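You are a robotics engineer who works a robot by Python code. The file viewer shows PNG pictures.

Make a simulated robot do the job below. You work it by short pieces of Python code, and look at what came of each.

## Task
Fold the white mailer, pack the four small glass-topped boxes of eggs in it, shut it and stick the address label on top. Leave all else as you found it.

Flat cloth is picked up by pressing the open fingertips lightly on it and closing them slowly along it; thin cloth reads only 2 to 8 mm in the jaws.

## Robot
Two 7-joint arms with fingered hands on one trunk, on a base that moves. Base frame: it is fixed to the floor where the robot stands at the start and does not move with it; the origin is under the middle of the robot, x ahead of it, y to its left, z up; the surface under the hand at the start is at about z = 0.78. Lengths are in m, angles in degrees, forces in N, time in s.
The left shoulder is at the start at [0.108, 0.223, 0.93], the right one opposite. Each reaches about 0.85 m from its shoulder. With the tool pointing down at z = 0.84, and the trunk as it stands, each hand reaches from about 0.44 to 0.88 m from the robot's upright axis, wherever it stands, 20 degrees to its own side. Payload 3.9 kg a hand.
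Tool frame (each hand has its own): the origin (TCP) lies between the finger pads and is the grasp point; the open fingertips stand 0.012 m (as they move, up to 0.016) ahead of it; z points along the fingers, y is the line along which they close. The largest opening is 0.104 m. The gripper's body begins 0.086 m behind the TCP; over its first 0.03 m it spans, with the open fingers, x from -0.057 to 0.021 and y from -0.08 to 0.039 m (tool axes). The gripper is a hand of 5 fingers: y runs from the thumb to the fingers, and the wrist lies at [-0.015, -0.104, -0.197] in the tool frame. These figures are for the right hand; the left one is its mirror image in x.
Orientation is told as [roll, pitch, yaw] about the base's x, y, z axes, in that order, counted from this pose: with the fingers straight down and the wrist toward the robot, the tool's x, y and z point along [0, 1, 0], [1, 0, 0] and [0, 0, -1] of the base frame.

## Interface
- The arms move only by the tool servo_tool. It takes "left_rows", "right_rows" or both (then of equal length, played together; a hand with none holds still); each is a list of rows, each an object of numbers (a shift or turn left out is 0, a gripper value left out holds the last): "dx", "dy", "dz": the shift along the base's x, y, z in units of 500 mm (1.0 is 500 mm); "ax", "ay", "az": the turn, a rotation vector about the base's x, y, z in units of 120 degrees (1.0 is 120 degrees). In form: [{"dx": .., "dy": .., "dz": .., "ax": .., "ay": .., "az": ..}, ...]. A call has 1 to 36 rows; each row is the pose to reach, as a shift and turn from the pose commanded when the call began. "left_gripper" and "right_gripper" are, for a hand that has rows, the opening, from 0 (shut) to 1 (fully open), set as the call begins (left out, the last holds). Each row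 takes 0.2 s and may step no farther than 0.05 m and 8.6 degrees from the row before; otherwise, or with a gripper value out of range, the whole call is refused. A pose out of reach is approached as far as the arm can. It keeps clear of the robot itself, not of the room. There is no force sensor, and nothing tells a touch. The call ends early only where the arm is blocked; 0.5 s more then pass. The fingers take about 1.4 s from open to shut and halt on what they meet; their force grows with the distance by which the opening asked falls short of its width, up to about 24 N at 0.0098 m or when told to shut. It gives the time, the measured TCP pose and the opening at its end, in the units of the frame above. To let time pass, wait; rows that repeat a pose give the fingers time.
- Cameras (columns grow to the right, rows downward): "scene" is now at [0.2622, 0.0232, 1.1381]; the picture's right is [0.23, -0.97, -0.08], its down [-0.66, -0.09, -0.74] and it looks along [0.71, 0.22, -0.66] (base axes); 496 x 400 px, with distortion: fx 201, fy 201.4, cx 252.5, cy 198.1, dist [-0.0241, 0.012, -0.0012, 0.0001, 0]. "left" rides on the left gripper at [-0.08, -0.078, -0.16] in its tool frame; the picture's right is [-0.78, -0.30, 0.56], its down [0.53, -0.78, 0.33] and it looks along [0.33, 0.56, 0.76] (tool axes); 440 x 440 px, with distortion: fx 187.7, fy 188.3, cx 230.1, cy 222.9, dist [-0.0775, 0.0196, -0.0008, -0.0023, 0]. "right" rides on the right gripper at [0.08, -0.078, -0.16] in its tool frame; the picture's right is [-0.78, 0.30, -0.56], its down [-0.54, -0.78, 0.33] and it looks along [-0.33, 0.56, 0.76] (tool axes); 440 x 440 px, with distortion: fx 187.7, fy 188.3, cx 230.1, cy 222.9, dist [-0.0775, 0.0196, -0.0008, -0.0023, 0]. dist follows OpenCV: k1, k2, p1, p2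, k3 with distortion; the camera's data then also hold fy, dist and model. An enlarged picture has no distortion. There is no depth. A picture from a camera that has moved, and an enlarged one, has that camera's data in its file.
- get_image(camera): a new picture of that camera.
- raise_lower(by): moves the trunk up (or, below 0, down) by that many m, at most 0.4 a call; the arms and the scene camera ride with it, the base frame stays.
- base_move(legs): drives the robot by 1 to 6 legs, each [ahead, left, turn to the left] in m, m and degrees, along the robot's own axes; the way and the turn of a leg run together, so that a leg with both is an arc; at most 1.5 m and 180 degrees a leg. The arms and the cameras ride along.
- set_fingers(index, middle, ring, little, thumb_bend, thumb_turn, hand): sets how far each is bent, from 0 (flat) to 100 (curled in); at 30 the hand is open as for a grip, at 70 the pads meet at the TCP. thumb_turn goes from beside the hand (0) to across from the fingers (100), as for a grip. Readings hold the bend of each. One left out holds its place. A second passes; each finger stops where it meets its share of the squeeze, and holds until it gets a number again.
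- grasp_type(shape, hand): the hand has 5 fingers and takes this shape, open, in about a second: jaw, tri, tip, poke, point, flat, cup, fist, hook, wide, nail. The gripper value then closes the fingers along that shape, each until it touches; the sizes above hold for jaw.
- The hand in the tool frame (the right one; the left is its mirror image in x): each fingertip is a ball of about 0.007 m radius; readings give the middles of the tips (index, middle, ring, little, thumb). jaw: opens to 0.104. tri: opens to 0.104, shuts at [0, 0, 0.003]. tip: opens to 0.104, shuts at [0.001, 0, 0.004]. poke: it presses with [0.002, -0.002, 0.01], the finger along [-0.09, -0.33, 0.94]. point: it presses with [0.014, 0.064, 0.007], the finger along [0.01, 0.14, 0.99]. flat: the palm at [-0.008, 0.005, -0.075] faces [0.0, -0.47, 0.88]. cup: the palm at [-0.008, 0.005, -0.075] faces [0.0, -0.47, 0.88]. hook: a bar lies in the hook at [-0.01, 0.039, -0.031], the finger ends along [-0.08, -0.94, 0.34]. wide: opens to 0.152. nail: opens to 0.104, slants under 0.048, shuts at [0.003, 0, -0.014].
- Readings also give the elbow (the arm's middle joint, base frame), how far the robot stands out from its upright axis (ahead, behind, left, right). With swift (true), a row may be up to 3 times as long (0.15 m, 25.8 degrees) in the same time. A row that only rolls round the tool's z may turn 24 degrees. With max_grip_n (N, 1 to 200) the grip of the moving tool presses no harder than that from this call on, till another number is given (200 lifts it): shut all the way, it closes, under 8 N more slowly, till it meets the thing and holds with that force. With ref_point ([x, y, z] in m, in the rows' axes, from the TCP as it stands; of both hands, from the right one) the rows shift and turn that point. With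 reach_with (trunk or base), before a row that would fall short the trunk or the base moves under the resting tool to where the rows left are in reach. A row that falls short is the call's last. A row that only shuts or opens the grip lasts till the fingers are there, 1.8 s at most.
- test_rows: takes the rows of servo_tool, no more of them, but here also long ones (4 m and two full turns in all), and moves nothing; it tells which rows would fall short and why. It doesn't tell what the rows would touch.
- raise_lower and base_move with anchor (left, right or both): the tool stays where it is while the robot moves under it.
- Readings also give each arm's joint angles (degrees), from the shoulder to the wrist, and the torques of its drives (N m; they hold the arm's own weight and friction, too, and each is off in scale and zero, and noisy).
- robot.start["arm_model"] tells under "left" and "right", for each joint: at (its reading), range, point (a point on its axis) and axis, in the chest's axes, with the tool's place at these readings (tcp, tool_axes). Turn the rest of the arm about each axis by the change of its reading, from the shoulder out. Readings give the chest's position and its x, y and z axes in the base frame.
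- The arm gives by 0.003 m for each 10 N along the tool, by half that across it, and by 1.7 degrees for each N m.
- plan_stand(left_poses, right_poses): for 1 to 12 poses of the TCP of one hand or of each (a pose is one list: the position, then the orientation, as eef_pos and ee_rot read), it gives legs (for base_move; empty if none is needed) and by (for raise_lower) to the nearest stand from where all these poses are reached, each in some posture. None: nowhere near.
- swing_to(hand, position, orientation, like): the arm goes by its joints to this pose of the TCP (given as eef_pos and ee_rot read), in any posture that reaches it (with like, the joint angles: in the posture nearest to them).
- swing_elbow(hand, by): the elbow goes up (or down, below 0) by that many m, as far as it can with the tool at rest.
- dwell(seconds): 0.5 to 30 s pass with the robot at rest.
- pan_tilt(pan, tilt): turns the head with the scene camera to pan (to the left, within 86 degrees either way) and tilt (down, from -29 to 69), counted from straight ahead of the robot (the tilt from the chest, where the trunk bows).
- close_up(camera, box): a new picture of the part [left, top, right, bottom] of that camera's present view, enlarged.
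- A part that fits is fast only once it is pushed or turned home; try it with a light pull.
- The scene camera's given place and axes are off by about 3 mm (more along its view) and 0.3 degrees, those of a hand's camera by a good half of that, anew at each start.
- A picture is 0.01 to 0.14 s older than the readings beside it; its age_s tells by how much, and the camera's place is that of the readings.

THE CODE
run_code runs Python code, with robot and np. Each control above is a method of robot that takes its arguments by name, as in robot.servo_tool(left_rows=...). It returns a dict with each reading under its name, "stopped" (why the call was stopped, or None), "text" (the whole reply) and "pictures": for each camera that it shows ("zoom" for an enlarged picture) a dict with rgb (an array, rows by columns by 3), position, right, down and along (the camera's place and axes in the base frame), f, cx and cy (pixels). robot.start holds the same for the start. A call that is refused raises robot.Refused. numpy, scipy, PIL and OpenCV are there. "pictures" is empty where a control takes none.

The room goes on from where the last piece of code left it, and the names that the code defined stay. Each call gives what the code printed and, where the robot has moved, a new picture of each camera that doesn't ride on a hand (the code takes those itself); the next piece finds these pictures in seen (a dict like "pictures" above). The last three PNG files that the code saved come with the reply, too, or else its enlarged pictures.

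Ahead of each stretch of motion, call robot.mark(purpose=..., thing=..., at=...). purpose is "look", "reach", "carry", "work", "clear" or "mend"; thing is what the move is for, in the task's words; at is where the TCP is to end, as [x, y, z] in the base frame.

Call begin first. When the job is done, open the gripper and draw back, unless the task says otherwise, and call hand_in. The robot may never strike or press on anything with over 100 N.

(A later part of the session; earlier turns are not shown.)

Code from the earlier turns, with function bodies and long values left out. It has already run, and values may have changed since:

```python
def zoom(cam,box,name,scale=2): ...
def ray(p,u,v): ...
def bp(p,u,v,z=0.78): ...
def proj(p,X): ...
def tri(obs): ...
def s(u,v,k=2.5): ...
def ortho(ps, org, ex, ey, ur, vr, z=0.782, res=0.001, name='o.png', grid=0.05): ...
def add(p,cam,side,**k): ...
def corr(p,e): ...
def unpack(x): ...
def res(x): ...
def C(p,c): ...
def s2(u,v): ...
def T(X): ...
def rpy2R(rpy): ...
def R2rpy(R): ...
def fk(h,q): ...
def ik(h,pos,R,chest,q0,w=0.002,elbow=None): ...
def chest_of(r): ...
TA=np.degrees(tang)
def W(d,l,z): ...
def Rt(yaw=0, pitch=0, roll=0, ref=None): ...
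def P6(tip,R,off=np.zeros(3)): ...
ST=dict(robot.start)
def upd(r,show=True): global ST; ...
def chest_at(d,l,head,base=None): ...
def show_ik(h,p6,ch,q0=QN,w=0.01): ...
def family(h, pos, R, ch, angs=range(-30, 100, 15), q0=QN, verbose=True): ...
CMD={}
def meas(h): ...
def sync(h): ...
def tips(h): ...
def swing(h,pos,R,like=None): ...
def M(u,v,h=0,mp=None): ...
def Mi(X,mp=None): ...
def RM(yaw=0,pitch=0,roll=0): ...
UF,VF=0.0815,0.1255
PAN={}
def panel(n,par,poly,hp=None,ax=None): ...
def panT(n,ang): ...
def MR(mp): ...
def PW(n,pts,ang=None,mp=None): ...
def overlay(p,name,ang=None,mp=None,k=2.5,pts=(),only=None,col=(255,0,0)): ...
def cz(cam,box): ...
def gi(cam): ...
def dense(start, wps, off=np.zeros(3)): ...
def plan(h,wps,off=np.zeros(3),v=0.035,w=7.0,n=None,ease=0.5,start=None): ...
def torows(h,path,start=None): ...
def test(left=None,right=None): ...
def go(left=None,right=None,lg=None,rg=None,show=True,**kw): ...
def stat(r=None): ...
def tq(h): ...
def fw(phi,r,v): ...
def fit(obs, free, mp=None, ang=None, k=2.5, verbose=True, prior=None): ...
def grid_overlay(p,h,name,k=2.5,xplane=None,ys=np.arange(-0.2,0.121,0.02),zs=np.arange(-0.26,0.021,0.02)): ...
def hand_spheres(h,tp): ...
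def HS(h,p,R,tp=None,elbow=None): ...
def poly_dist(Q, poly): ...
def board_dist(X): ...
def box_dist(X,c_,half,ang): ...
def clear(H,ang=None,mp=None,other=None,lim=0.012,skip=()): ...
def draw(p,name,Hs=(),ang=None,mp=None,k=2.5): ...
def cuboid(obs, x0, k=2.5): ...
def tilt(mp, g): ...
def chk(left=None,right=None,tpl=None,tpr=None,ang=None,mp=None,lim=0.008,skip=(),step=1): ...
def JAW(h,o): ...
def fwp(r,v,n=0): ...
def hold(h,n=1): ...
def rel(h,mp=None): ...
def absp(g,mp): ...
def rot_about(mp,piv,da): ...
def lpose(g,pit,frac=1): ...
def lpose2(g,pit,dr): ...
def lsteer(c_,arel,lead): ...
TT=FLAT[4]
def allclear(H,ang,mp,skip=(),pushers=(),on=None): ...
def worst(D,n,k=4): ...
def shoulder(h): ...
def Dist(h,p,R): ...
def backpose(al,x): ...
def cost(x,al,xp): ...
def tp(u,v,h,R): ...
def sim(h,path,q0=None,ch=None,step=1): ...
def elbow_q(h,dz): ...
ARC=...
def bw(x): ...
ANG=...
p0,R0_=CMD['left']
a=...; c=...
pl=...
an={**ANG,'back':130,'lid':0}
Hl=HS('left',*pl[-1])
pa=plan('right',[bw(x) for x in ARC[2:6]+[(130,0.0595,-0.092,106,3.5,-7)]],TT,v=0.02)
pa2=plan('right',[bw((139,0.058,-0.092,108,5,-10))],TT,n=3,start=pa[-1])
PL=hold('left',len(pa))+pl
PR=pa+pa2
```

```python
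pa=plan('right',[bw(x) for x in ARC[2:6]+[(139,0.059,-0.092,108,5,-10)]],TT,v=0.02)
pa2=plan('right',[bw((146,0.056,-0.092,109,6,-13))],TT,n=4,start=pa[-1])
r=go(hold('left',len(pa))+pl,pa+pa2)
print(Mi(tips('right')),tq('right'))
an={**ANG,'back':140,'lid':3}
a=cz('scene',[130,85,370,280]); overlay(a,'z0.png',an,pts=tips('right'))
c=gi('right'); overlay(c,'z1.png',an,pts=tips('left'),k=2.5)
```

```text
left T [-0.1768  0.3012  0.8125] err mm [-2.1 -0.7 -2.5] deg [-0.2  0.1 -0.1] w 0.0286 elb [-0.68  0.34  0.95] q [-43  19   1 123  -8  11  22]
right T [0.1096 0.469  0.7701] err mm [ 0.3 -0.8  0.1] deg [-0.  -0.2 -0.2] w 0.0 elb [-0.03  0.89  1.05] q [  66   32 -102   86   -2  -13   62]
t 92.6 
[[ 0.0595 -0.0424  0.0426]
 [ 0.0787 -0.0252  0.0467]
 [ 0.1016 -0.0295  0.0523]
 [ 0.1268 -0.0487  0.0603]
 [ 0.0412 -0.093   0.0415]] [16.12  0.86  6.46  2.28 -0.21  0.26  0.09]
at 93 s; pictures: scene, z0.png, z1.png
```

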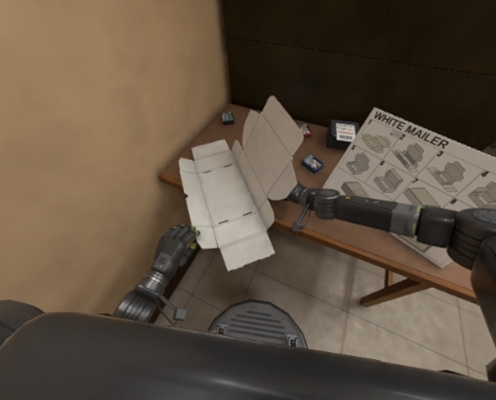

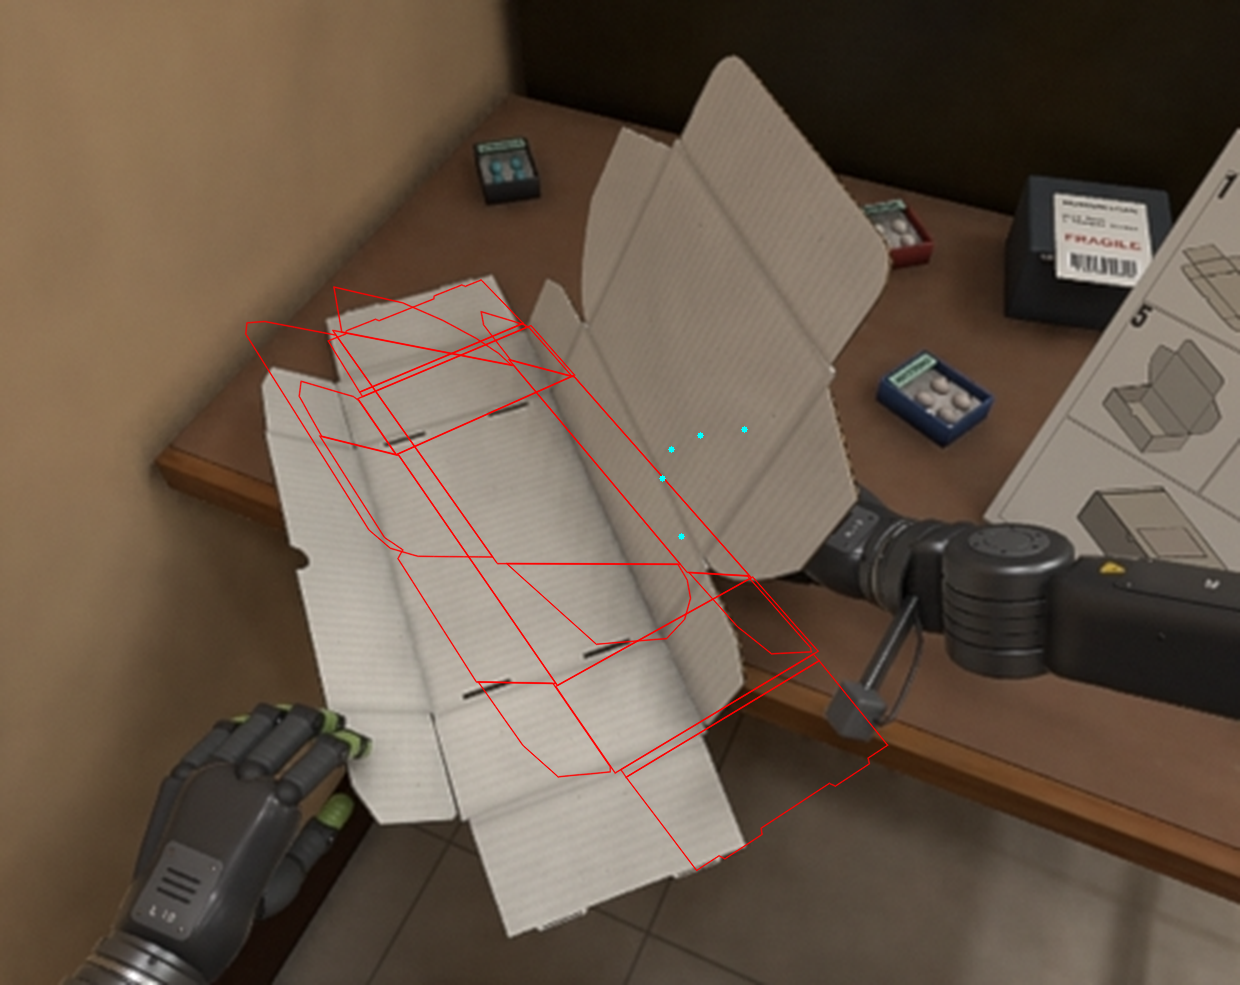

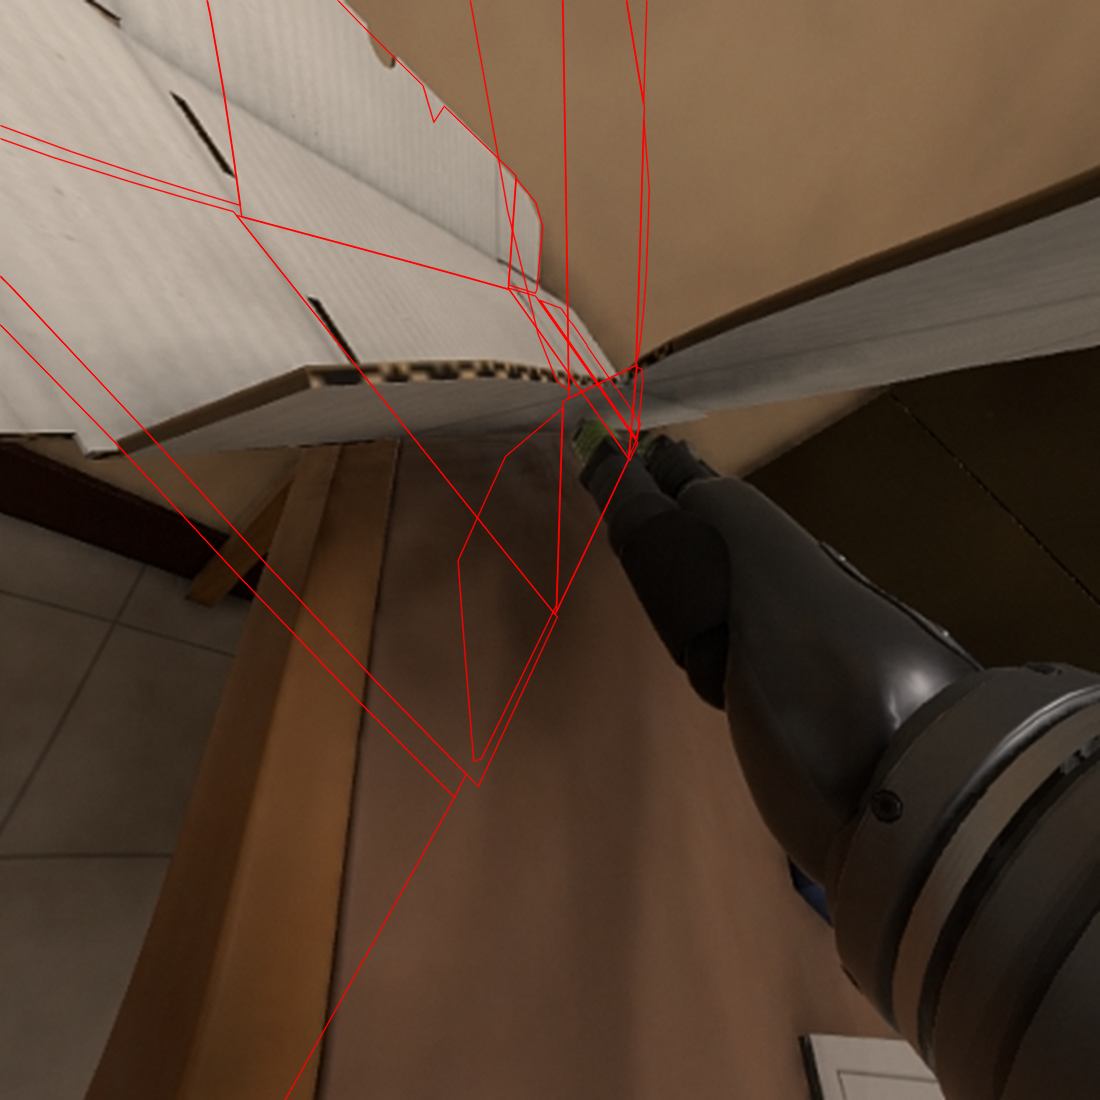

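```python
b=gi('left')
m0=dict(c=W(0.05,0.28,0.7838),a=TA-47); an={**ANG,'back':66,'lid':3}
MP,ANG=fit([(a,'inR',(-.0755,-.2805),(509,937)),(a,'inR',(.0755,-.2805),(745,846)),(a,'inL',(-.0755,.2805),(327,318)),(a,'inL',(.0755,.2805),(492,275)),(a,'duL',(.286,.1806),(624,128)),(a,'lid',(.3158,.1155),(676,137)),(a,'lid',(.3158,-.1155),(835,369)),(a,'duR',(.286,-.1806),(856,495)),(a,'beL',(.1383,.2),(548,279)),(a,'feR',(-.1383,-.2),(379,823)),(a,'floor',(-.0836,-.1242),(432,713)),(a,'floor',(-.0836,.1242),(356,447)),(a,'feL',(-.1383,.2),(271,367)),(c,'beR',(.1383,-.2),(306,367)),(c,'floor',(-.0598,-.1192),(174,95)),(c,'floor',(-.0268,-.1192),(232,175)),(c,'floor',(.0268,-.1192),(312,299))],['x','y','z','p','r','a','back','lid','front'],mp=m0,ang=an)
overlay(a,'z0.png',pts=tips('left')); overlay(b,'z1.png',pts=tips('left'),k=2)
def com(ang=None,mp=None):
    A=0;S=0
    for n,p in PAN.items():
        q=p['poly'][:,:2]; x,y=q.T; cr=x*np.roll(y,-1)-np.roll(x,-1)*y; ar=cr.sum()/2; cen=np.array([((x+np.roll(x,-1))*cr).sum(),((y+np.roll(y,-1))*cr).sum()])/(6*ar)
        A+=abs(ar); S=S+abs(ar)*PW(n,[cen],ang,mp)[0]
    return S/A,A
print(T(com()[0]),com()[1]); print(Mi(tips('left')),clear(HS('left',*meas('left')),lim=0.02),clear(HS('right',*meas('right')),lim=0.02))
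```

```text
{'x': 474.1, 'y': 328.0, 'z': 784.9, 'p': 1.7, 'r': 1.9, 'a': -62.1, 'back': 62.7, 'lid': 1.9, 'front': 38.0} res [ 0.2  0.6 -0.   1.   0.1  0.6  0.2  0.5  0.1 -0.5 -0.4  0.9 -1.   2.5  1.2  2.4  0.1  0.1  0.9  0.3 -0.4  1.3 -0.5  1.1  0.2  0.5  1.  -0.3  2.1
 -0.  -0.1 -0.6  0.7 -0.3] centreT [0.0427 0.2843 0.7849] rel -45.3
[0.0744 0.3192 0.8444] 0.21485937
[[-0.1269 -0.1591  0.041 ]
 [-0.1392 -0.148   0.0408]
 [-0.1536 -0.1394  0.0442]
 [-0.1695 -0.1356  0.0528]
 [-0.1504 -0.1765  0.0088]] {'front:middleT': 16, 'front:ring': 19, 'front:ringT': 13, 'feR:index': 11, 'feR:indexT': 5, 'feR:middle': 10, 'feR:middleT': -1, 'feR:ring': 17, 'feR:ringT': 10, 'feR:thumbT': 16} {'back:index': 11, 'back:indexT': 9, 'back:thumb': 8, 'back:thumbT': 1, 'lid:index': 17, 'lid:thumb': 17, 'lid:thumbT': 18}
at 93 s; pictures: z0.png, z1.png
```

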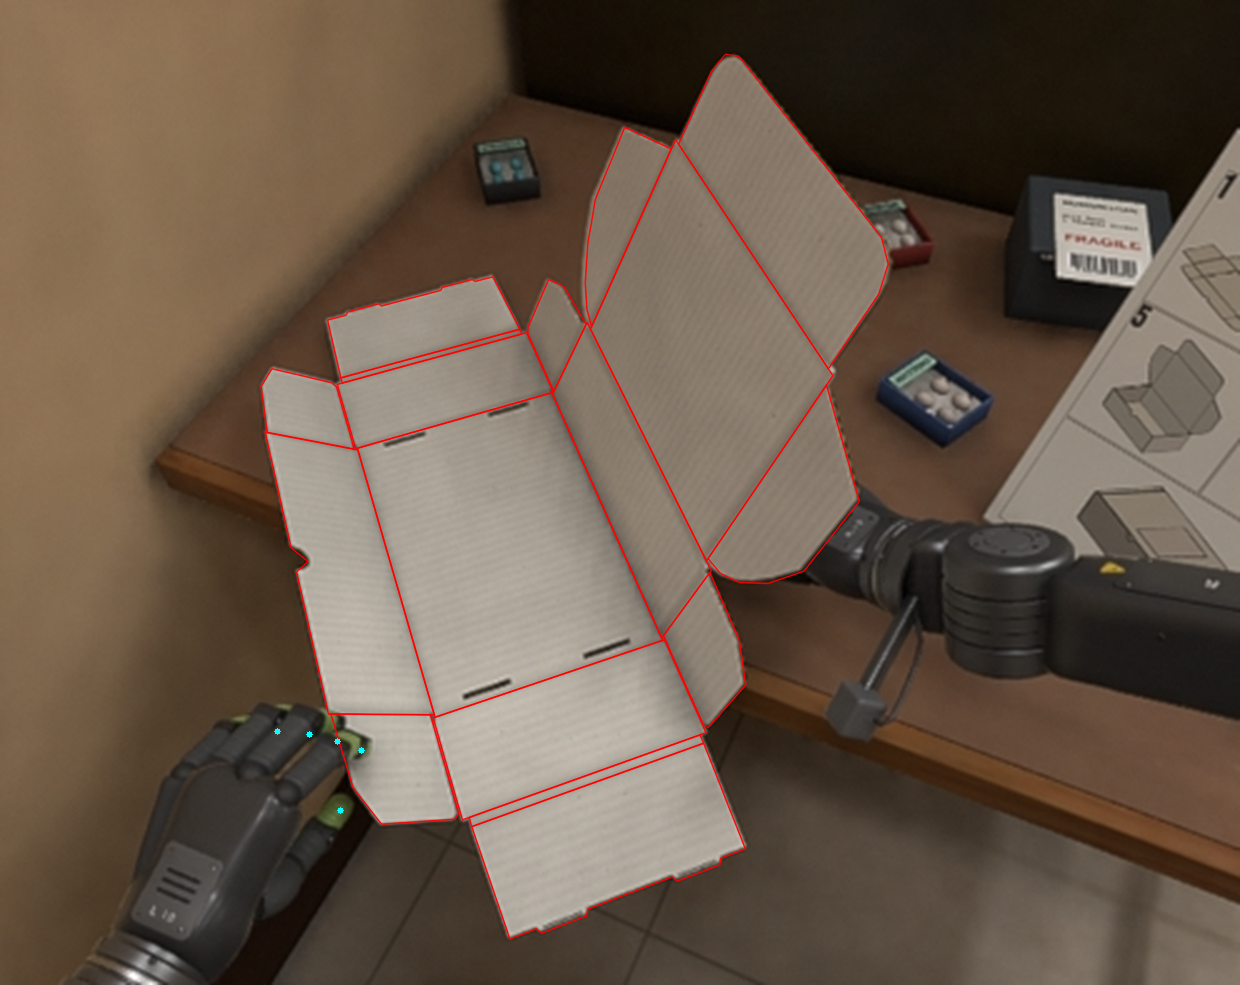

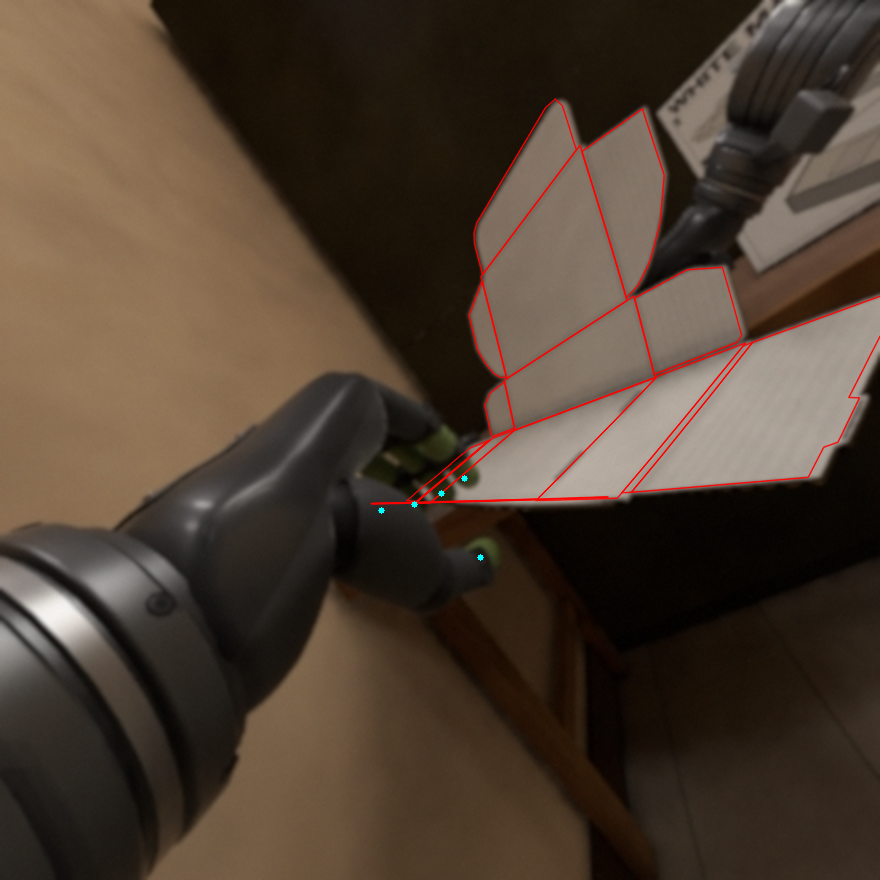

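```python
p=gi('scene')
from PIL import Image
Image.fromarray(p['rgb']).resize((992,800),Image.LANCZOS).save('/tmp/a_scene.png')
z=cz('scene',[130,85,370,280])
Image.fromarray(z['rgb']).save('/tmp/a_zoom.png')
print(z['rgb'].shape)
print(MP,ANG)
```

```text
(394, 496, 3)
{'c': array([0.4741, 0.328 , 0.7849]), 'a': np.float64(-62.103811230073894), 'p': np.float64(1.6840629573839694), 'r': np.float64(1.9452815734760345)} {'floor': 0.0, 'front': np.float64(38.03226326821772), 'back': np.float64(62.731263744877666), 'lid': np.float64(1.8595423004963243), 'tuck': 0.0, 'feL': 0.0, 'beL': 0.0, 'duL': 0.0, 'outL': 0.0, 'stL': 0.0, 'inL': 0.0, 'feR': 0.0, 'beR': 0.0, 'duR': 0.0, 'outR': 0.0, 'stR': 0.0, 'inR': 0.0}
at 93 s; pictures: a_scene.png, a_zoom.png
```

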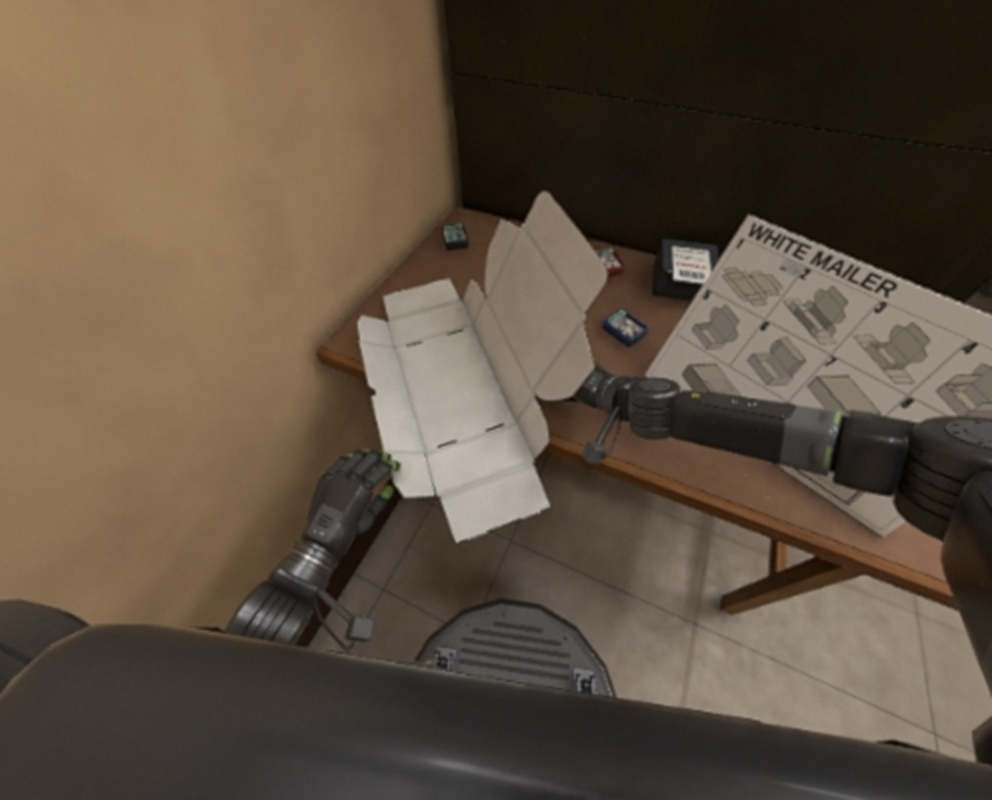

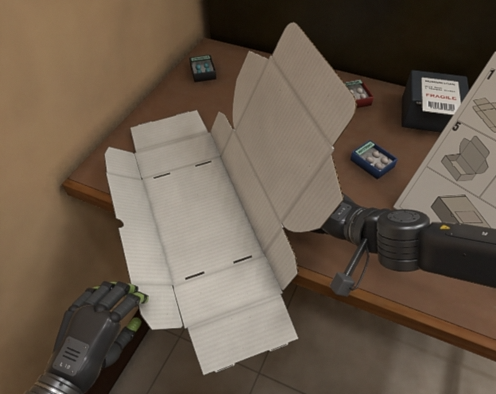

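```python
print({k:v for k,v in ST.items() if k not in('pictures','arm_model')})
pl_=gi('left'); pr_=gi('right')
overlay(pl_,'/tmp/a_l.png',k=2); overlay(pr_,'/tmp/a_r.png',k=2)
```

```text
{'stopped': None, 'text': 't: 0.0\nleft_eef_pos: [0.4457, 0.2756, 1.0246]\nleft_ee_rot: [0.0, 0.1, 0.0]\nleft_grip_width: 0.1038\nleft_shape: jaw\nleft_bend: [30.0, 30.0, 30.0, 30.0, 30.0, 97.0]\nleft_fingertips: [[-0.0061, 0.0577, 0.0031], [0.0112, 0.0585, 0.0036], [0.0277, 0.0605, 0.0004], [0.0433, 0.0574, -0.0194], [-0.0005, -0.0584, 0.0022]]\nleft_joint angles: [132.8, 58.7, -53.2, 113.4, 92.7, -115.3, 52.8]\nleft_joint torques: [9.62, -3.57, 4.2, -2.53, -0.56, 0.45, 0.02]\nleft_elbow: [0.2733, 0.4949, 1.0105]\nright_eef_pos: [0.4096, -0.1518, 1.0718]\nright_ee_rot: [0.1, 0.1, -0.1]\nright_grip_width: 0.1036\nright_shape: jaw\nright_bend: [30.0, 30.0, 30.0, 30.0, 30.0, 97.0]\nright_fingertips: [[0.0055, 0.0583, 0.0033], [-0.0109, 0.0585, 0.0037], [-0.0276, 0.0588, -0.0004], [-0.0437, 0.0571, -0.019], [0.0001, -0.0594, 0.0021]]\nright_joint angles: [150.1, 40.3, -64.1, 109.7, 102.3, -115.3, 72.7]\nright_joint torques: [10.73, -2.34, 3.64, -3.56, -0.71, 0.21, 0.07]\nright_elbow: [0.301, -0.422, 1.1034]\ntrunk travel left (down, up): [-0.075, 0.316]\nrobot x, y, heading: [-0.0009, 0.0004, -0.0]\nstands out: [0.522, 0.452, 0.573, 0.495]\nchest position: [0.072, 0.0007, 0.9434]\nchest axes: [[0.9376, -0.0002, -0.3476], [0.0, 1.0, -0.0006], [0.3476, 0.0005, 0.9376]]\nhead pan, tilt: [14.1, 22.1]', 't': 92.6, 'left_eef_pos': [0.2591, 0.3751, 0.8125], 'left_ee_rot': [-0.4, -50.0, -13.6], 'left_grip_width': 0.0286, 'left_shape': 'jaw', 'left_bend': [59.0, 60.0, 59.0, 60.0, 59.0, 100.0], 'left_fingertips': [[-0.0056, 0.0211, 0.0043], [0.011, 0.0211, 0.0044], [0.0275, 0.0217, -0.0003], [0.0418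, 0.0233, -0.0118], [0.0005, -0.0219, 0.003]], 'left_joint angles': [-43.4, 18.9, 1.2, 123.1, -8.5, 10.9, 22.5], 'left_joint torques': [-2.02, 2.38, 1.59, 5.98, 0.2, 0.99, 0.02], 'left_elbow': [-0.2326, 0.4859, 0.9455], 'right_eef_pos': [0.4849, 0.1318, 0.7701], 'right_ee_rot': [-13.2, -22.1, 59.3], 'right_grip_width': 0.0, 'right_shape': 'flat', 'right_bend': [0.0, 0.0, 0.0, 0.0, 70.0, 0.0], 'right_fingertips': [[0.012, 0.096, -0.0252], [-0.0111, 0.1068, -0.0198], [-0.033, 0.0983, -0.0244], [-0.0542, 0.0769, -0.0372], [0.0414, 0.0567, -0.0473]], 'right_joint angles': [66.1, 32.2, -101.9, 86.2, -2.0, -13.0, 62.5], 'right_joint torques': [16.12, 0.86, 6.46, 2.28, -0.21, 0.26, 0.09], 'right_elbow': [0.2281, -0.2263, 1.052], 'trunk travel left (down, up)': [-0.295, 0.096], 'robot x, y, heading': [-0.0473, 0.159, -0.1], 'stands out': [0.609, 0.371, 0.393, 0.454], 'chest position': [-0.0697, 0.1558, 1.1808], 'chest axes': [[0.9994, -0.0029, -0.034], [0.0029, 1.0, -0.0002], [0.034, 0.0001, 0.9994]], 'head pan, tilt': [8.1, 52.0], "left joints allow a turn about the tool's z of": [80.0, -40.0], "right joints allow a turn about the tool's z of": [200.0, -290.0]}
at 93 s; pictures: a_l.png, a_r.png
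```

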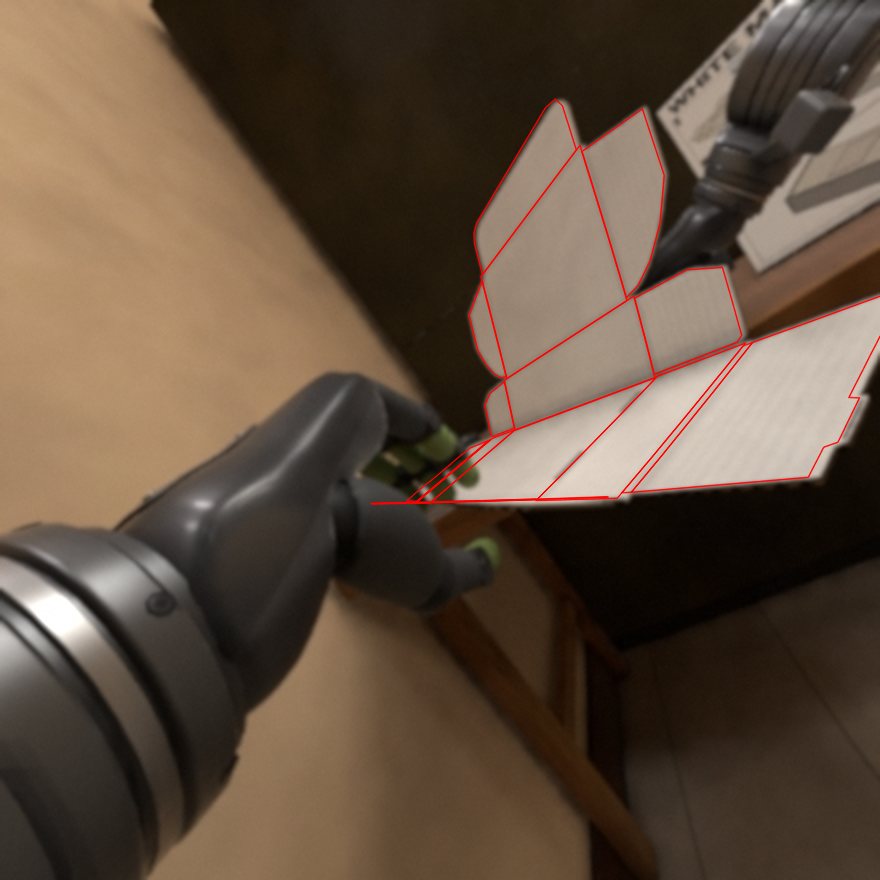

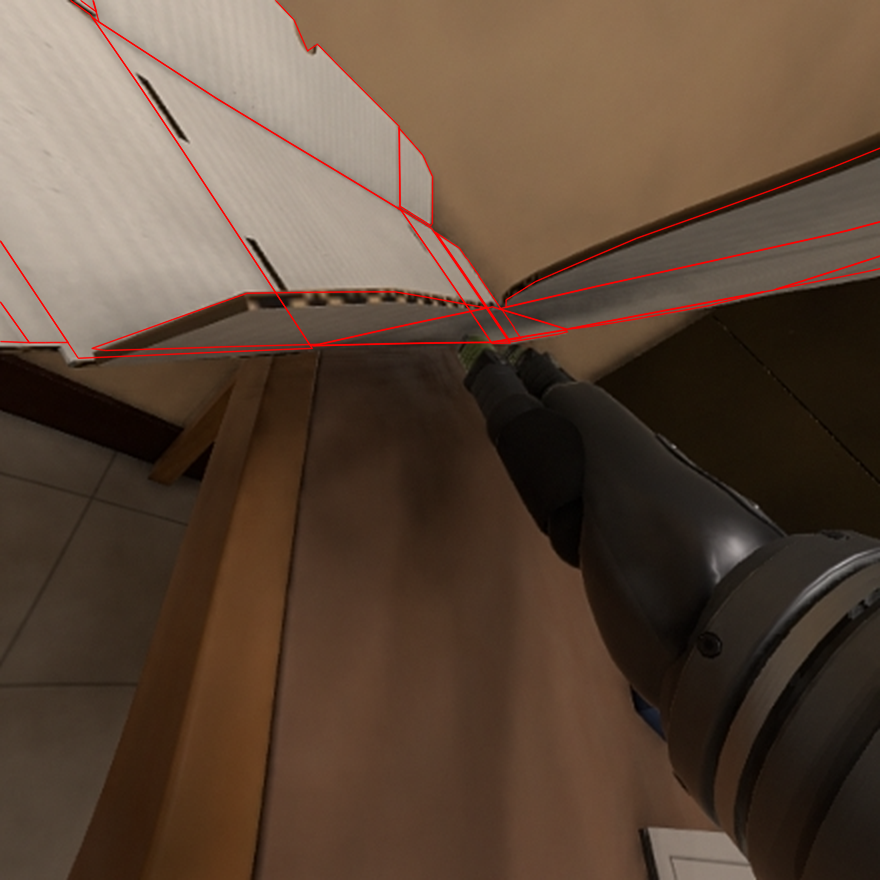

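```python
FLR=np.array([[0.012,0.096,-0.0252],[-0.0111,0.1068,-0.0198],[-0.033,0.0983,-0.0244],[-0.0542,0.0769,-0.0372],[0.0414,0.0567,-0.0473]])
FLL=FLR*np.array([-1,1,1])
MF={**MP,'p':0,'r':0,'c':np.r_[MP['c'][:2],0.7836]}
def lflat(u,v,yaw,inc,roll=0,h=0.007,mp=None):
    R=Rt(yaw,inc-28,roll); return M(u,v,h,mp or MF)-R@FLL[1],R
def fw_under(H,mp):
    for a_ in np.arange(50,-6,-1.):
        d=allclear(H,{**ANG,'front':a_,'back':60},mp)
        if min(d['front'].min(),d['feR'].min(),d['feL'].min())>0.0 and a_<50:
            # no hand part below the wall plane inside its outline
            Xm=(H[1]-mp['c'])@MR(mp); Rn,tn=panT('front',{**ANG,'front':a_}); Q=(Xm-tn)@Rn
            ins=(Q[:,0]<-UF)&(Q[:,0]>-0.156)&(np.abs(Q[:,1])<0.2)
            if not (Q[ins,2]<0).any(): return a_
    return -9
def back_max(H,mp):
    for a_ in np.arange(110,181,1.):
        d=allclear(H,{**ANG,'front':0,'back':a_,'lid':0},mp,skip=('floor','front','feL','feR','outL','outR','stL','stR','inL','inR'))
        w=min((d[k].min(),k+':'+H[0][int(d[k].argmin())]) for k in('back','lid','tuck','duL','duR','beL','beR'))
        if w[0]<0: return a_,w[1]
ch=chest_of(ST); q0=np.array(ST['left_joint angles'])
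for yaw in(-25,-10,5):
  for inc in(3,10,18,30):
    p,R=lflat(-0.045,0.055,yaw,inc); H=HS('left',p,R,FLL)
    q,e,er,pts=ik('left',p,R,ch,q0)
    tz=Mi(p+FLL@R.T,MF)[:,2]
    print(yaw,inc,'front',fw_under(H,MF),'back',back_max(H,MF),'q',q.round(0),round(e,3),'elb',T(pts[3]).round(2),'tips h',(tz*1000).round(0))
```

```text
-25 3 front -9 back (np.float64(167.0), 'tuck:flange') q [ 25.  58. -54.  82. -33.  19.  85.] 0.0 elb [-0.45  0.1   1.01] tips h [ 7.  7.  8. 10. 11.]
-25 10 front 6.0 back (np.float64(162.0), 'tuck:flange') q [ 41.  64. -74.  87. -43.  14. 103.] 0.0 elb [-0.44  0.08  1.06] tips h [ 9.  7.  9. 14. 18.]
-25 18 front 20.0 back (np.float64(156.0), 'tuck:cam') q [ 10.  39.  -8.  91.  69. -56. -43.] 0.0 elb [-0.46  0.17  0.93] tips h [10.  7. 10. 19. 25.]
-25 30 front 39.0 back (np.float64(145.0), 'tuck:cam') q [-66. 147.   4.  96.  84.  18.  25.] 0.011 elb [-0.26  0.14  1.27] tips h [13.  7. 12. 25. 36.]
-10 3 front -9 back (np.float64(161.0), 'tuck:wrist') q [ 13.  56. -44.  95.  22.  -6.  30.] 0.0 elb [-0.48  0.12  0.99] tips h [ 7.  7.  8. 10. 11.]
-10 10 front 7.0 back (np.float64(155.0), 'tuck:wrist') q [  7.  52. -30.  99.  48. -23.  -1.] 0.0 elb [-0.49  0.13  0.97] tips h [ 9.  7.  9. 14. 18.]
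-10 18 front 22.0 back (np.float64(149.0), 'tuck:wrist') q [  6.  45. -19. 102.  49. -43.  -7.] 0.0 elb [-0.49  0.15  0.95] tips h [10.  7. 10. 19. 25.]
-10 30 front 42.0 back (np.float64(140.0), 'tuck:wrist') q [ 13.  42. -18. 104.  47. -64.  -4.] 0.0 elb [-0.45  0.16  0.94] tips h [13.  7. 12. 25. 36.]
5 3 front -9 back (np.float64(157.0), 'tuck:wrist') q [ -5.  32. -16. 103.  11. -26.  19.] 0.0 elb [-0.52  0.22  0.9 ] tips h [ 7.  7.  8. 10. 11.]
5 10 front 12.0 back (np.float64(150.0), 'tuck:wrist') q [ -3.  33. -15. 107.  17. -38.  16.] 0.0 elb [-0.51  0.22  0.9 ] tips h [ 9.  7.  9. 14. 18.]
5 18 front 30.0 back (np.float64(143.0), 'tuck:wrist') q [  1.  32. -14. 109.  22. -52.  13.] 0.0 elb [-0.49  0.21  0.9 ] tips h [10.  7. 10. 19. 25.]
5 30 front 44.0 back (np.float64(133.0), 'tuck:wrist') q [  9.  31. -13. 110.  27. -73.  11.] 0.0 elb [-0.45  0.21  0.9 ] tips h [13.  7. 12. 25. 36.]
at 93 s; pictures: none, as the robot has not moved
```

```python
for u,v in((-0.055,0.06),(-0.06,0.085),(-0.05,0.04)):
 for yaw in(-22,-14):
  for inc in(5,):
    p,R=lflat(u,v,yaw,inc); H=HS('left',p,R,FLL)
    q,e,er,pts=ik('left',p,R,ch,q0)
    print((u,v),T(M(u,v,0,MF)).round(3),yaw,inc,'front',fw_under(H,MF),'back',back_max(H,MF),'q',q.round(0),round(e,3),'elb',T(pts[3]).round(2), clear(H,{**ANG,'front':0},MF,lim=0.004))
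p,R=lflat(-0.055,0.06,-20,5); family('left',p,R,ch,angs=range(0,75,10),q0=q0);
p,R=lflat(-0.055,0.06,-10,38); family('left',p,R,ch,angs=range(0,75,10),q0=q0);
for inc in(30,35,40,45):
    p,R=lflat(-0.052,0.06,-5,inc); H=HS('left',p,R,FLL); print(inc,fw_under(H,MF))
```

```text
(-0.055, 0.06) [0.047 0.203 0.784] -22 5 front -3.0 back (np.float64(167.0), 'tuck:flange') q [ 30.  62. -64.  85. -25.  13.  81.] 0.0 elb [-0.45  0.09  1.03] {'floor:index': 3, 'floor:indexT': 1, 'floor:middle': 1, 'floor:middleT': 0, 'floor:ring': 4, 'floor:ringT': 1, 'front:ring': 4, 'front:thumb': -4, 'table:middleT': 3}
(-0.055, 0.06) [0.047 0.203 0.784] -14 5 front -4.0 back (np.float64(165.0), 'tuck:flange') q [ 26.  62. -62.  92.  15.  -0.  45.] 0.0 elb [-0.46  0.09  1.03] {'floor:index': 3, 'floor:indexT': 1, 'floor:middle': 1, 'floor:middleT': 0, 'floor:ringT': 1, 'front:ring': 4, 'front:ringT': 3, 'front:thumb': -4, 'table:middleT': 3}
(-0.06, 0.085) [0.061 0.182 0.784] -22 5 front -3.0 back (np.float64(168.0), 'tuck:cam') q [ 29.  59. -57.  79. -36.  19.  91.] 0.0 elb [-0.45  0.09  1.02] {'floor:index': 3, 'floor:indexT': 1, 'floor:middle': 1, 'floor:middleT': 0, 'floor:ringT': 1, 'front:ring': 4, 'front:ringT': 2, 'front:thumb': -4, 'table:middleT': 3}
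(-0.06, 0.085) [0.061 0.182 0.784] -14 5 front -4.0 back (np.float64(163.0), 'tuck:cam') q [ 33.  62. -68.  87.   5.   4.  57.] 0.0 elb [-0.45  0.09  1.04] {'floor:index': 3, 'floor:indexT': 1, 'floor:middle': 1, 'floor:middleT': 0, 'floor:ringT': 1, 'front:ring': 4, 'front:ringT': 1, 'front:thumb': -4, 'table:middleT': 3}
(-0.05, 0.04) [0.036 0.221 0.784] -22 5 front -4.0 back (np.float64(166.0), 'tuck:flange') q [ 31.  64. -67.  89. -14.   9.  72.] 0.0 elb [-0.46  0.08  1.04] {'floor:index': 3, 'floor:indexT': 1, 'floor:middle': 1, 'floor:middleT': 0, 'floor:ring': 4, 'floor:ringT': 1, 'front:ring': 4, 'front:thumb': -4, 'table:middleT': 3}
(-0.05, 0.04) [0.036 0.221 0.784] -14 5 front -4.0 back (np.float64(164.0), 'tuck:flange') q [ 19.  62. -55.  96.  21.  -3.  36.] 0.0 elb [-0.48  0.1   1.02] {'floor:index': 3, 'floor:indexT': 1, 'floor:middle': 1, 'floor:middleT': 0, 'floor:ring': 4, 'floor:ringT': 1, 'floor:thumb': 4, 'front:ring': 4, 'front:thumb': -4, 'table:middleT': 3}
  0 [ 15.  56. -40.  87. -65.  17. 114.] err 0.000 0.0 elbow [-0.48  0.11  1.  ] D 0.49
  10 [  5.  44. -16.  87. -88.  32. 122.] err 0.000 0.0 elbow [-0.49  0.16  0.94] D 0.49
  20 [   3.   21.   11.   87. -109.   57.  117.] err 0.000 0.0 elbow [-0.46  0.26  0.88] D 0.49
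  30 [   3.   23.    9.   87. -107.   54.  118.] err 0.000 0.0 elbow [-0.47  0.25  0.88] D 0.49
  40 [   2.   30.    2.   87. -102.   47.  120.] err 0.000 0.0 elbow [-0.48  0.22  0.9 ] D 0.49
  50 [  3.  36.  -6.  87. -96.  40. 121.] err 0.000 0.0 elbow [-0.49  0.19  0.91] D 0.49
  60 [  4.  43. -14.  87. -89.  33. 122.] err 0.000 0.0 elbow [-0.49  0.16  0.94] D 0.49
  70 [  7.  49. -24.  87. -81.  26. 121.] err 0.000 0.0 elbow [-0.49  0.14  0.96] D 0.49
  0 [ 23.  46. -26. 101.  51. -72.  -0.] err 0.000 0.0 elbow [-0.43  0.13  0.97] D 0.43
  10 [ 17.  16.   6. 101.  28. -93. -26.] err 0.000 0.0 elbow [-0.39  0.27  0.88] D 0.43
  20 [ 16.  19.   3. 101.  31. -91. -23.] err 0.000 0.0 elbow [-0.4   0.25  0.89] D 0.43
  30 [ 16.  27.  -4. 101.  37. -87. -16.] err 0.000 0.0 elbow [-0.41  0.22  0.9 ] D 0.43
  40 [ 17.  34. -11. 101.  43. -82. -10.] err 0.000 0.0 elbow [-0.42  0.18  0.92] D 0.43
  50 [ 20.  41. -19. 101.  47. -76.  -4.] err 0.000 0.0 elbow [-0.42  0.15  0.95] D 0.43
  60 [ 24.  48. -29. 101.  52. -70.   1.] err 0.000 0.0 elbow [-0.43  0.13  0.98] D 0.43
  70 [ 31.  54. -41. 101.  56. -64.   6.] err 0.000 0.0 elbow [-0.42  0.1   1.01] D 0.43
30 37.0
35 42.0
40 47.0
45 49.0
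at 93 s; pictures: none, as the robot has not moved
```

```python
p0,R0=CMD['left']; print(T(p0), Mi(tips('left')).round(3)); print('right tips',Mi(tips('right')).round(3))
Ra=Rt(3,-45); Rb=Rt(2,-14)
A=plan('left',[(p0-R0[:,2]*0.022+np.array([0,0,0.004]),R0),(W(-0.196,0.285,0.865),Rt(3,-38)),(W(-0.16,0.25,0.895),Rb)],v=0.035)
chk(left=A); qa=sim('left',A)
pA,RA=A[-1]; print(clear(HS('left',pA,RA,FLL),ANG,MF,lim=0.03))
ANGf={**ANG,'front':45}
p1,R1=lflat(-0.055,0.06,-8,24,-2,h=0.035); p2,R2=lflat(-0.055,0.06,-10,23,-2,h=0.007); p3,R3=lflat(-0.055,0.06,-16,7,-3,h=0.007)
B=plan('left',[(p1+R1@FLL[1],R1),(p2+R2@FLL[1],R2),(p3+R3@FLL[1],R3)],off=FLL[1],start=A[-1])
qb=sim('left',B,q0=qa)
for i,(p,R) in enumerate(B):
    H=HS('left',p,R,FLL); print(i,fw_under(H,MF),clear(H,{**ANG,'front':0},MF,lim=0.03,skip=('front','floor','feR','feL','outL')))
```

```text
[-0.175  0.3    0.815] [[-0.127 -0.159  0.041]
 [-0.139 -0.148  0.041]
 [-0.154 -0.139  0.044]
 [-0.17  -0.136  0.053]
 [-0.15  -0.176  0.009]]
right tips [[ 0.121 -0.022  0.041]
 [ 0.137 -0.002  0.046]
 [ 0.16  -0.001  0.051]
 [ 0.189 -0.014  0.059]
 [ 0.115 -0.076  0.04 ]]
end q {'left': array([-25.,  64.,   5., 144.,  28., -52.,  40.]), 'right': array([  67.,   32., -102.,   85.,   -2.,  -12.,   63.])}
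0 [-46.  20.   3. 126.  -8.  10.  23.] [-0.69  0.34  0.96] 
1 [-49.  25.   5. 134.  -6.  -0.  25.] [-0.7   0.31  0.98] 
2 [-49.  32.   7. 141.  -1. -14.  28.] [-0.7   0.27  0.99] 
3 [-45.  40.   8. 144.   5. -27.  30.] [-0.68  0.22  1.  ] 
4 [-39.  50.   8. 144.  13. -38.  34.] [-0.64  0.17  1.01] ERR 0.005 0.4
5 [-30.  60.   7. 144.  22. -48.  39.] [-0.6   0.13  1.03] ERR 0.003 0.2
6 [-25.  64.   5. 144.  28. -52.  40.] [-0.58  0.11  1.05] 
min elbow l 0.111
{}
0 [-20.  65.   1. 140.  30. -51.  38.] [-0.57  0.11  1.04] 
1 [-12.  64.  -7. 134.  34. -50.  32.] [-0.55  0.1   1.03] 
2 [ -4.  62. -13. 127.  39. -49.  26.] [-0.53  0.11  1.02] 
3 [  3.  59. -19. 120.  44. -49.  18.] [-0.51  0.11  1.01] 
4 [  9.  56. -23. 113.  49. -49.  11.] [-0.49  0.11  1.  ] 
5 [ 14.  54. -26. 105.  53. -49.   3.] [-0.47  0.12  0.99] 
6 [ 12.  53. -27. 101.  56. -42.  -4.] [-0.48  0.12  0.98] 
7 [ 10.  53. -27.  97.  65. -33. -15.] [-0.49  0.12  0.98] 
8 [  7.  51. -25.  93.  80. -27. -33.] [-0.49  0.13  0.97] 
9 [  6.  49. -22.  90.  88. -27. -45.] [-0.49  0.14  0.96] 
min elbow l 0.105
0 49.0 {}
1 49.0 {}
2 49.0 {}
3 49.0 {}
4 49.0 {}
5 44.0 {'table:middleT': 25, 'table:ringT': 29}
6 25.0 {'table:index': 13, 'table:indexT': 8, 'table:middle': 9, 'table:middleT': 3, 'table:ring': 12, 'table:ringT': 6, 'table:little': 19, 'table:littleT': 16, 'table:thumbT': 29}
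7 18.0 {'table:index': 11, 'table:indexT': 7, 'table:middle': 7, 'table:middleT': 3, 'table:ring': 10, 'table:ringT': 5, 'table:little': 15, 'table:littleT': 12, 'table:thumbT': 26}
8 7.0 {'table:index': 9, 'table:indexT': 6, 'table:middle': 6, 'table:middleT': 3, 'table:ring': 8, 'table:ringT': 4, 'table:little': 10, 'table:littleT': 8, 'table:thumbT': 24}
9 1.0 {'table:index': 8, 'table:indexT': 6, 'table:middle': 5, 'table:middleT': 3, 'table:ring': 7, 'table:ringT': 3, 'table:little': 8, 'table:littleT': 7, 'table:thumbT': 23}
at 93 s; pictures: none, as the robot has not moved
```

```python
A=plan('left',[(W(-0.212,0.292,0.822),R0)],v=0.03)
chk(left=A); qa=sim('left',A)
pA,RA=A[-1]; print('flat',clear(HS('left',pA,RA,FLL),ANGf,MF,lim=0.04), T(pA+RA@FLL[1]))
for t in np.linspace(0,1,6):
    tpx=JAW('left',0.27)*(1-t)+FLL*t; tpx[4,0]-=0.03*np.sin(np.pi*t)
    print(t,clear(HS('left',pA,RA,tpx),ANGf,MF,lim=0.03))
pm,Rm_=lflat(-0.115,-0.03,-2,5,0,h=0.095)
p1,R1=lflat(-0.058,0.055,-7,22,-2,h=0.04); p2,R2=lflat(-0.055,0.06,-9,23,-2,h=0.007); p3,R3=lflat(-0.055,0.06,-15,8,-3,h=0.007)
B=plan('left',[(pm+Rm_@FLL[1],Rm_),(p1+R1@FLL[1],R1),(p2+R2@FLL[1],R2),(p3+R3@FLL[1],R3)],off=FLL[1],start=A[-1])
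qb=sim('left',B,q0=qa)
for i,(p,R) in enumerate(B):
    H=HS('left',p,R,FLL); print(i,Mi(p+R@FLL[1],MF).round(3),fw_under(H,MF),clear(H,ANGf,MF,lim=0.01))
```

```text
0 {'L': {'feR:indexT': 7}}
end q {'left': array([-50.,  20.,   6., 125.,  -7.,  15.,  23.]), 'right': array([  67.,   32., -102.,   85.,   -2.,  -12.,   63.])}
0 [-47.  20.   3. 124.  -8.  13.  23.] [-0.7   0.34  0.96] 
1 [-50.  20.   6. 125.  -7.  15.  23.] [-0.71  0.34  0.98] 
min elbow l 0.338
flat {} [-0.1592  0.2781  0.9165]
0.0 {'feR:index': 24, 'feR:indexT': 19}
0.2 {'feR:index': 30, 'feR:indexT': 22}
0.4 {'feR:thumbT': 27}
0.6000000000000001 {}
0.8 {}
1.0 {}
0 [-49.  23.   5. 127.  -6.  10.  25.] [-0.71  0.32  0.98] 
1 [-46.  32.   5. 129.  -3.  -2.  28.] [-0.69  0.27  0.98] 
2 [-42.  41.   4. 130.   2. -12.  31.] [-0.67  0.22  0.99] 
3 [-36.  51.   2. 130.   9. -21.  34.] [-0.64  0.17  1.01] 
4 [-26.  59.  -5. 127.  18. -27.  34.] [-0.6   0.13  1.02] 
5 [-12.  63. -15. 122.  29. -31.  29.] [-0.56  0.11  1.03] 
6 [  2.  62. -23. 116.  41. -37.  20.] [-0.52  0.1   1.02] 
7 [ 13.  58. -29. 109.  50. -44.  11.] [-0.48  0.11  1.  ] 
8 [ 15.  55. -32. 103.  53. -42.   4.] [-0.47  0.11  0.99] 
9 [ 13.  56. -33.  99.  60. -32.  -6.] [-0.48  0.11  0.99] 
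10 [ 11.  55. -33.  94.  76. -23. -24.] [-0.49  0.12  0.99] 
11 [  9.  53. -30.  92.  87. -22. -39.] [-0.49  0.12  0.98] 
min elbow l 0.105
0 [-0.142 -0.126  0.128] 49.0 {}
1 [-0.135 -0.099  0.119] 49.0 {}
2 [-0.127 -0.073  0.11 ] 49.0 {}
3 [-0.12  -0.046  0.101] 49.0 {}
4 [-0.108 -0.02   0.089] 49.0 {}
5 [-0.092  0.004  0.073] 49.0 {}
6 [-0.076  0.029  0.057] 49.0 {'front:littleT': 9}
7 [-0.059  0.053  0.041] 49.0 {'front:little': 5}
8 [-0.055  0.06   0.009] 29.0 {'floor:indexT': 8, 'floor:middle': 8, 'floor:middleT': 2, 'floor:ringT': 5, 'front:palm': -11, 'front:index': 9, 'front:middle': 1, 'front:ring': -7, 'front:ringT': 6, 'front:little': -7, 'front:littleT': -7, 'front:thumb': -12, 'table:middleT': 6, 'table:ringT': 9}
9 [-0.055  0.06   0.007] 19.0 {'floor:index': 9, 'floor:indexT': 4, 'floor:middle': 4, 'floor:middleT': 0, 'floor:ring': 7, 'floor:ringT': 2, 'front:palm': -13, 'front:index': -1, 'front:middle': -9, 'front:ring': -9, 'front:ringT': 4, 'front:little': -2, 'front:littleT': -4, 'front:thumb': -11, 'table:indexT': 8, 'table:middle': 8, 'table:middleT': 3, 'table:ringT': 5}
10 [-0.055  0.06   0.007] 9.0 {'floor:index': 6, 'floor:indexT': 3, 'floor:middle': 3, 'floor:middleT': 0, 'floor:ring': 5, 'floor:ringT': 1, 'front:palm': -8, 'front:index': -9, 'front:middle': -9, 'front:ring': -9, 'front:ringT': 4, 'front:little': 2, 'front:littleT': -2, 'front:thumb': -9, 'table:index': 10, 'table:indexT': 6, 'table:middle': 6, 'table:middleT': 3, 'table:ring': 8, 'table:ringT': 4, 'table:littleT': 9}
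11 [-0.055  0.06   0.007] 3.0 {'floor:index': 5, 'floor:indexT': 3, 'floor:middle': 2, 'floor:middleT': 0, 'floor:ring': 4, 'floor:ringT': 0, 'front:palm': -3, 'front:index': -8, 'front:middle': -7, 'front:ring': -8, 'front:ringT': 3, 'front:little': 4, 'front:littleT': -1, 'front:thumb': -9, 'front:thumbT': 7, 'table:index': 8, 'table:indexT': 6, 'table:middle': 5, 'table:middleT': 3, 'table:ring': 7, 'table:ringT': 4, 'table:little': 8, 'table:littleT': 7}
at 93 s; pictures: none, as the robot has not moved
```

```python
def mk(purpose,thing,p): robot.mark(purpose=purpose,thing=thing,at=[round(float(x),4) for x in p])
mk('reach','white mailer (hold its floor)',p2)
go(left=A,show=False)
upd(robot.grasp_type(shape='flat',hand='left'),False)
B1=plan('left',[(pm+Rm_@FLL[1],Rm_),(p1+R1@FLL[1]+np.array([0,0,0.008]),R1)],off=FLL[1])
r=go(left=B1)
print(ST['left_fingertips'])
zs=cz('scene',[130,85,370,280]); pl_=gi('left'); pr_=gi('right')
overlay(zs,'/tmp/a_s.png',ANGf,MF,k=2.5); overlay(pl_,'/tmp/a_l.png',ANGf,MF,k=2); overlay(pr_,'/tmp/a_r.png',ANGf,MF,k=2)
```

```text
left T [-0.0665  0.2068  0.8026] err mm [-3.6 -2.5  1.5] deg [-0.1  0.  -0. ] w 0.0 elb [-0.48  0.09  1.02] q [ 17  62 -35 111  50 -42  16]
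right T [0.1112 0.4691 0.7696] err mm [ 1.8 -1.3 -0.4] deg [ 0.1 -0.1 -0.2] w 0.0 elb [-0.03  0.89  1.05] q [  66   32 -102   86   -2  -13   62]
t 97.3 
[[-0.0114, 0.0961, -0.0257], [0.0109, 0.106, -0.0195], [0.033, 0.0967, -0.0243], [0.055, 0.0738, -0.0337], [-0.04, 0.0555, -0.0467]]
at 97 s; pictures: scene, a_s.png, a_l.png, a_r.png
```

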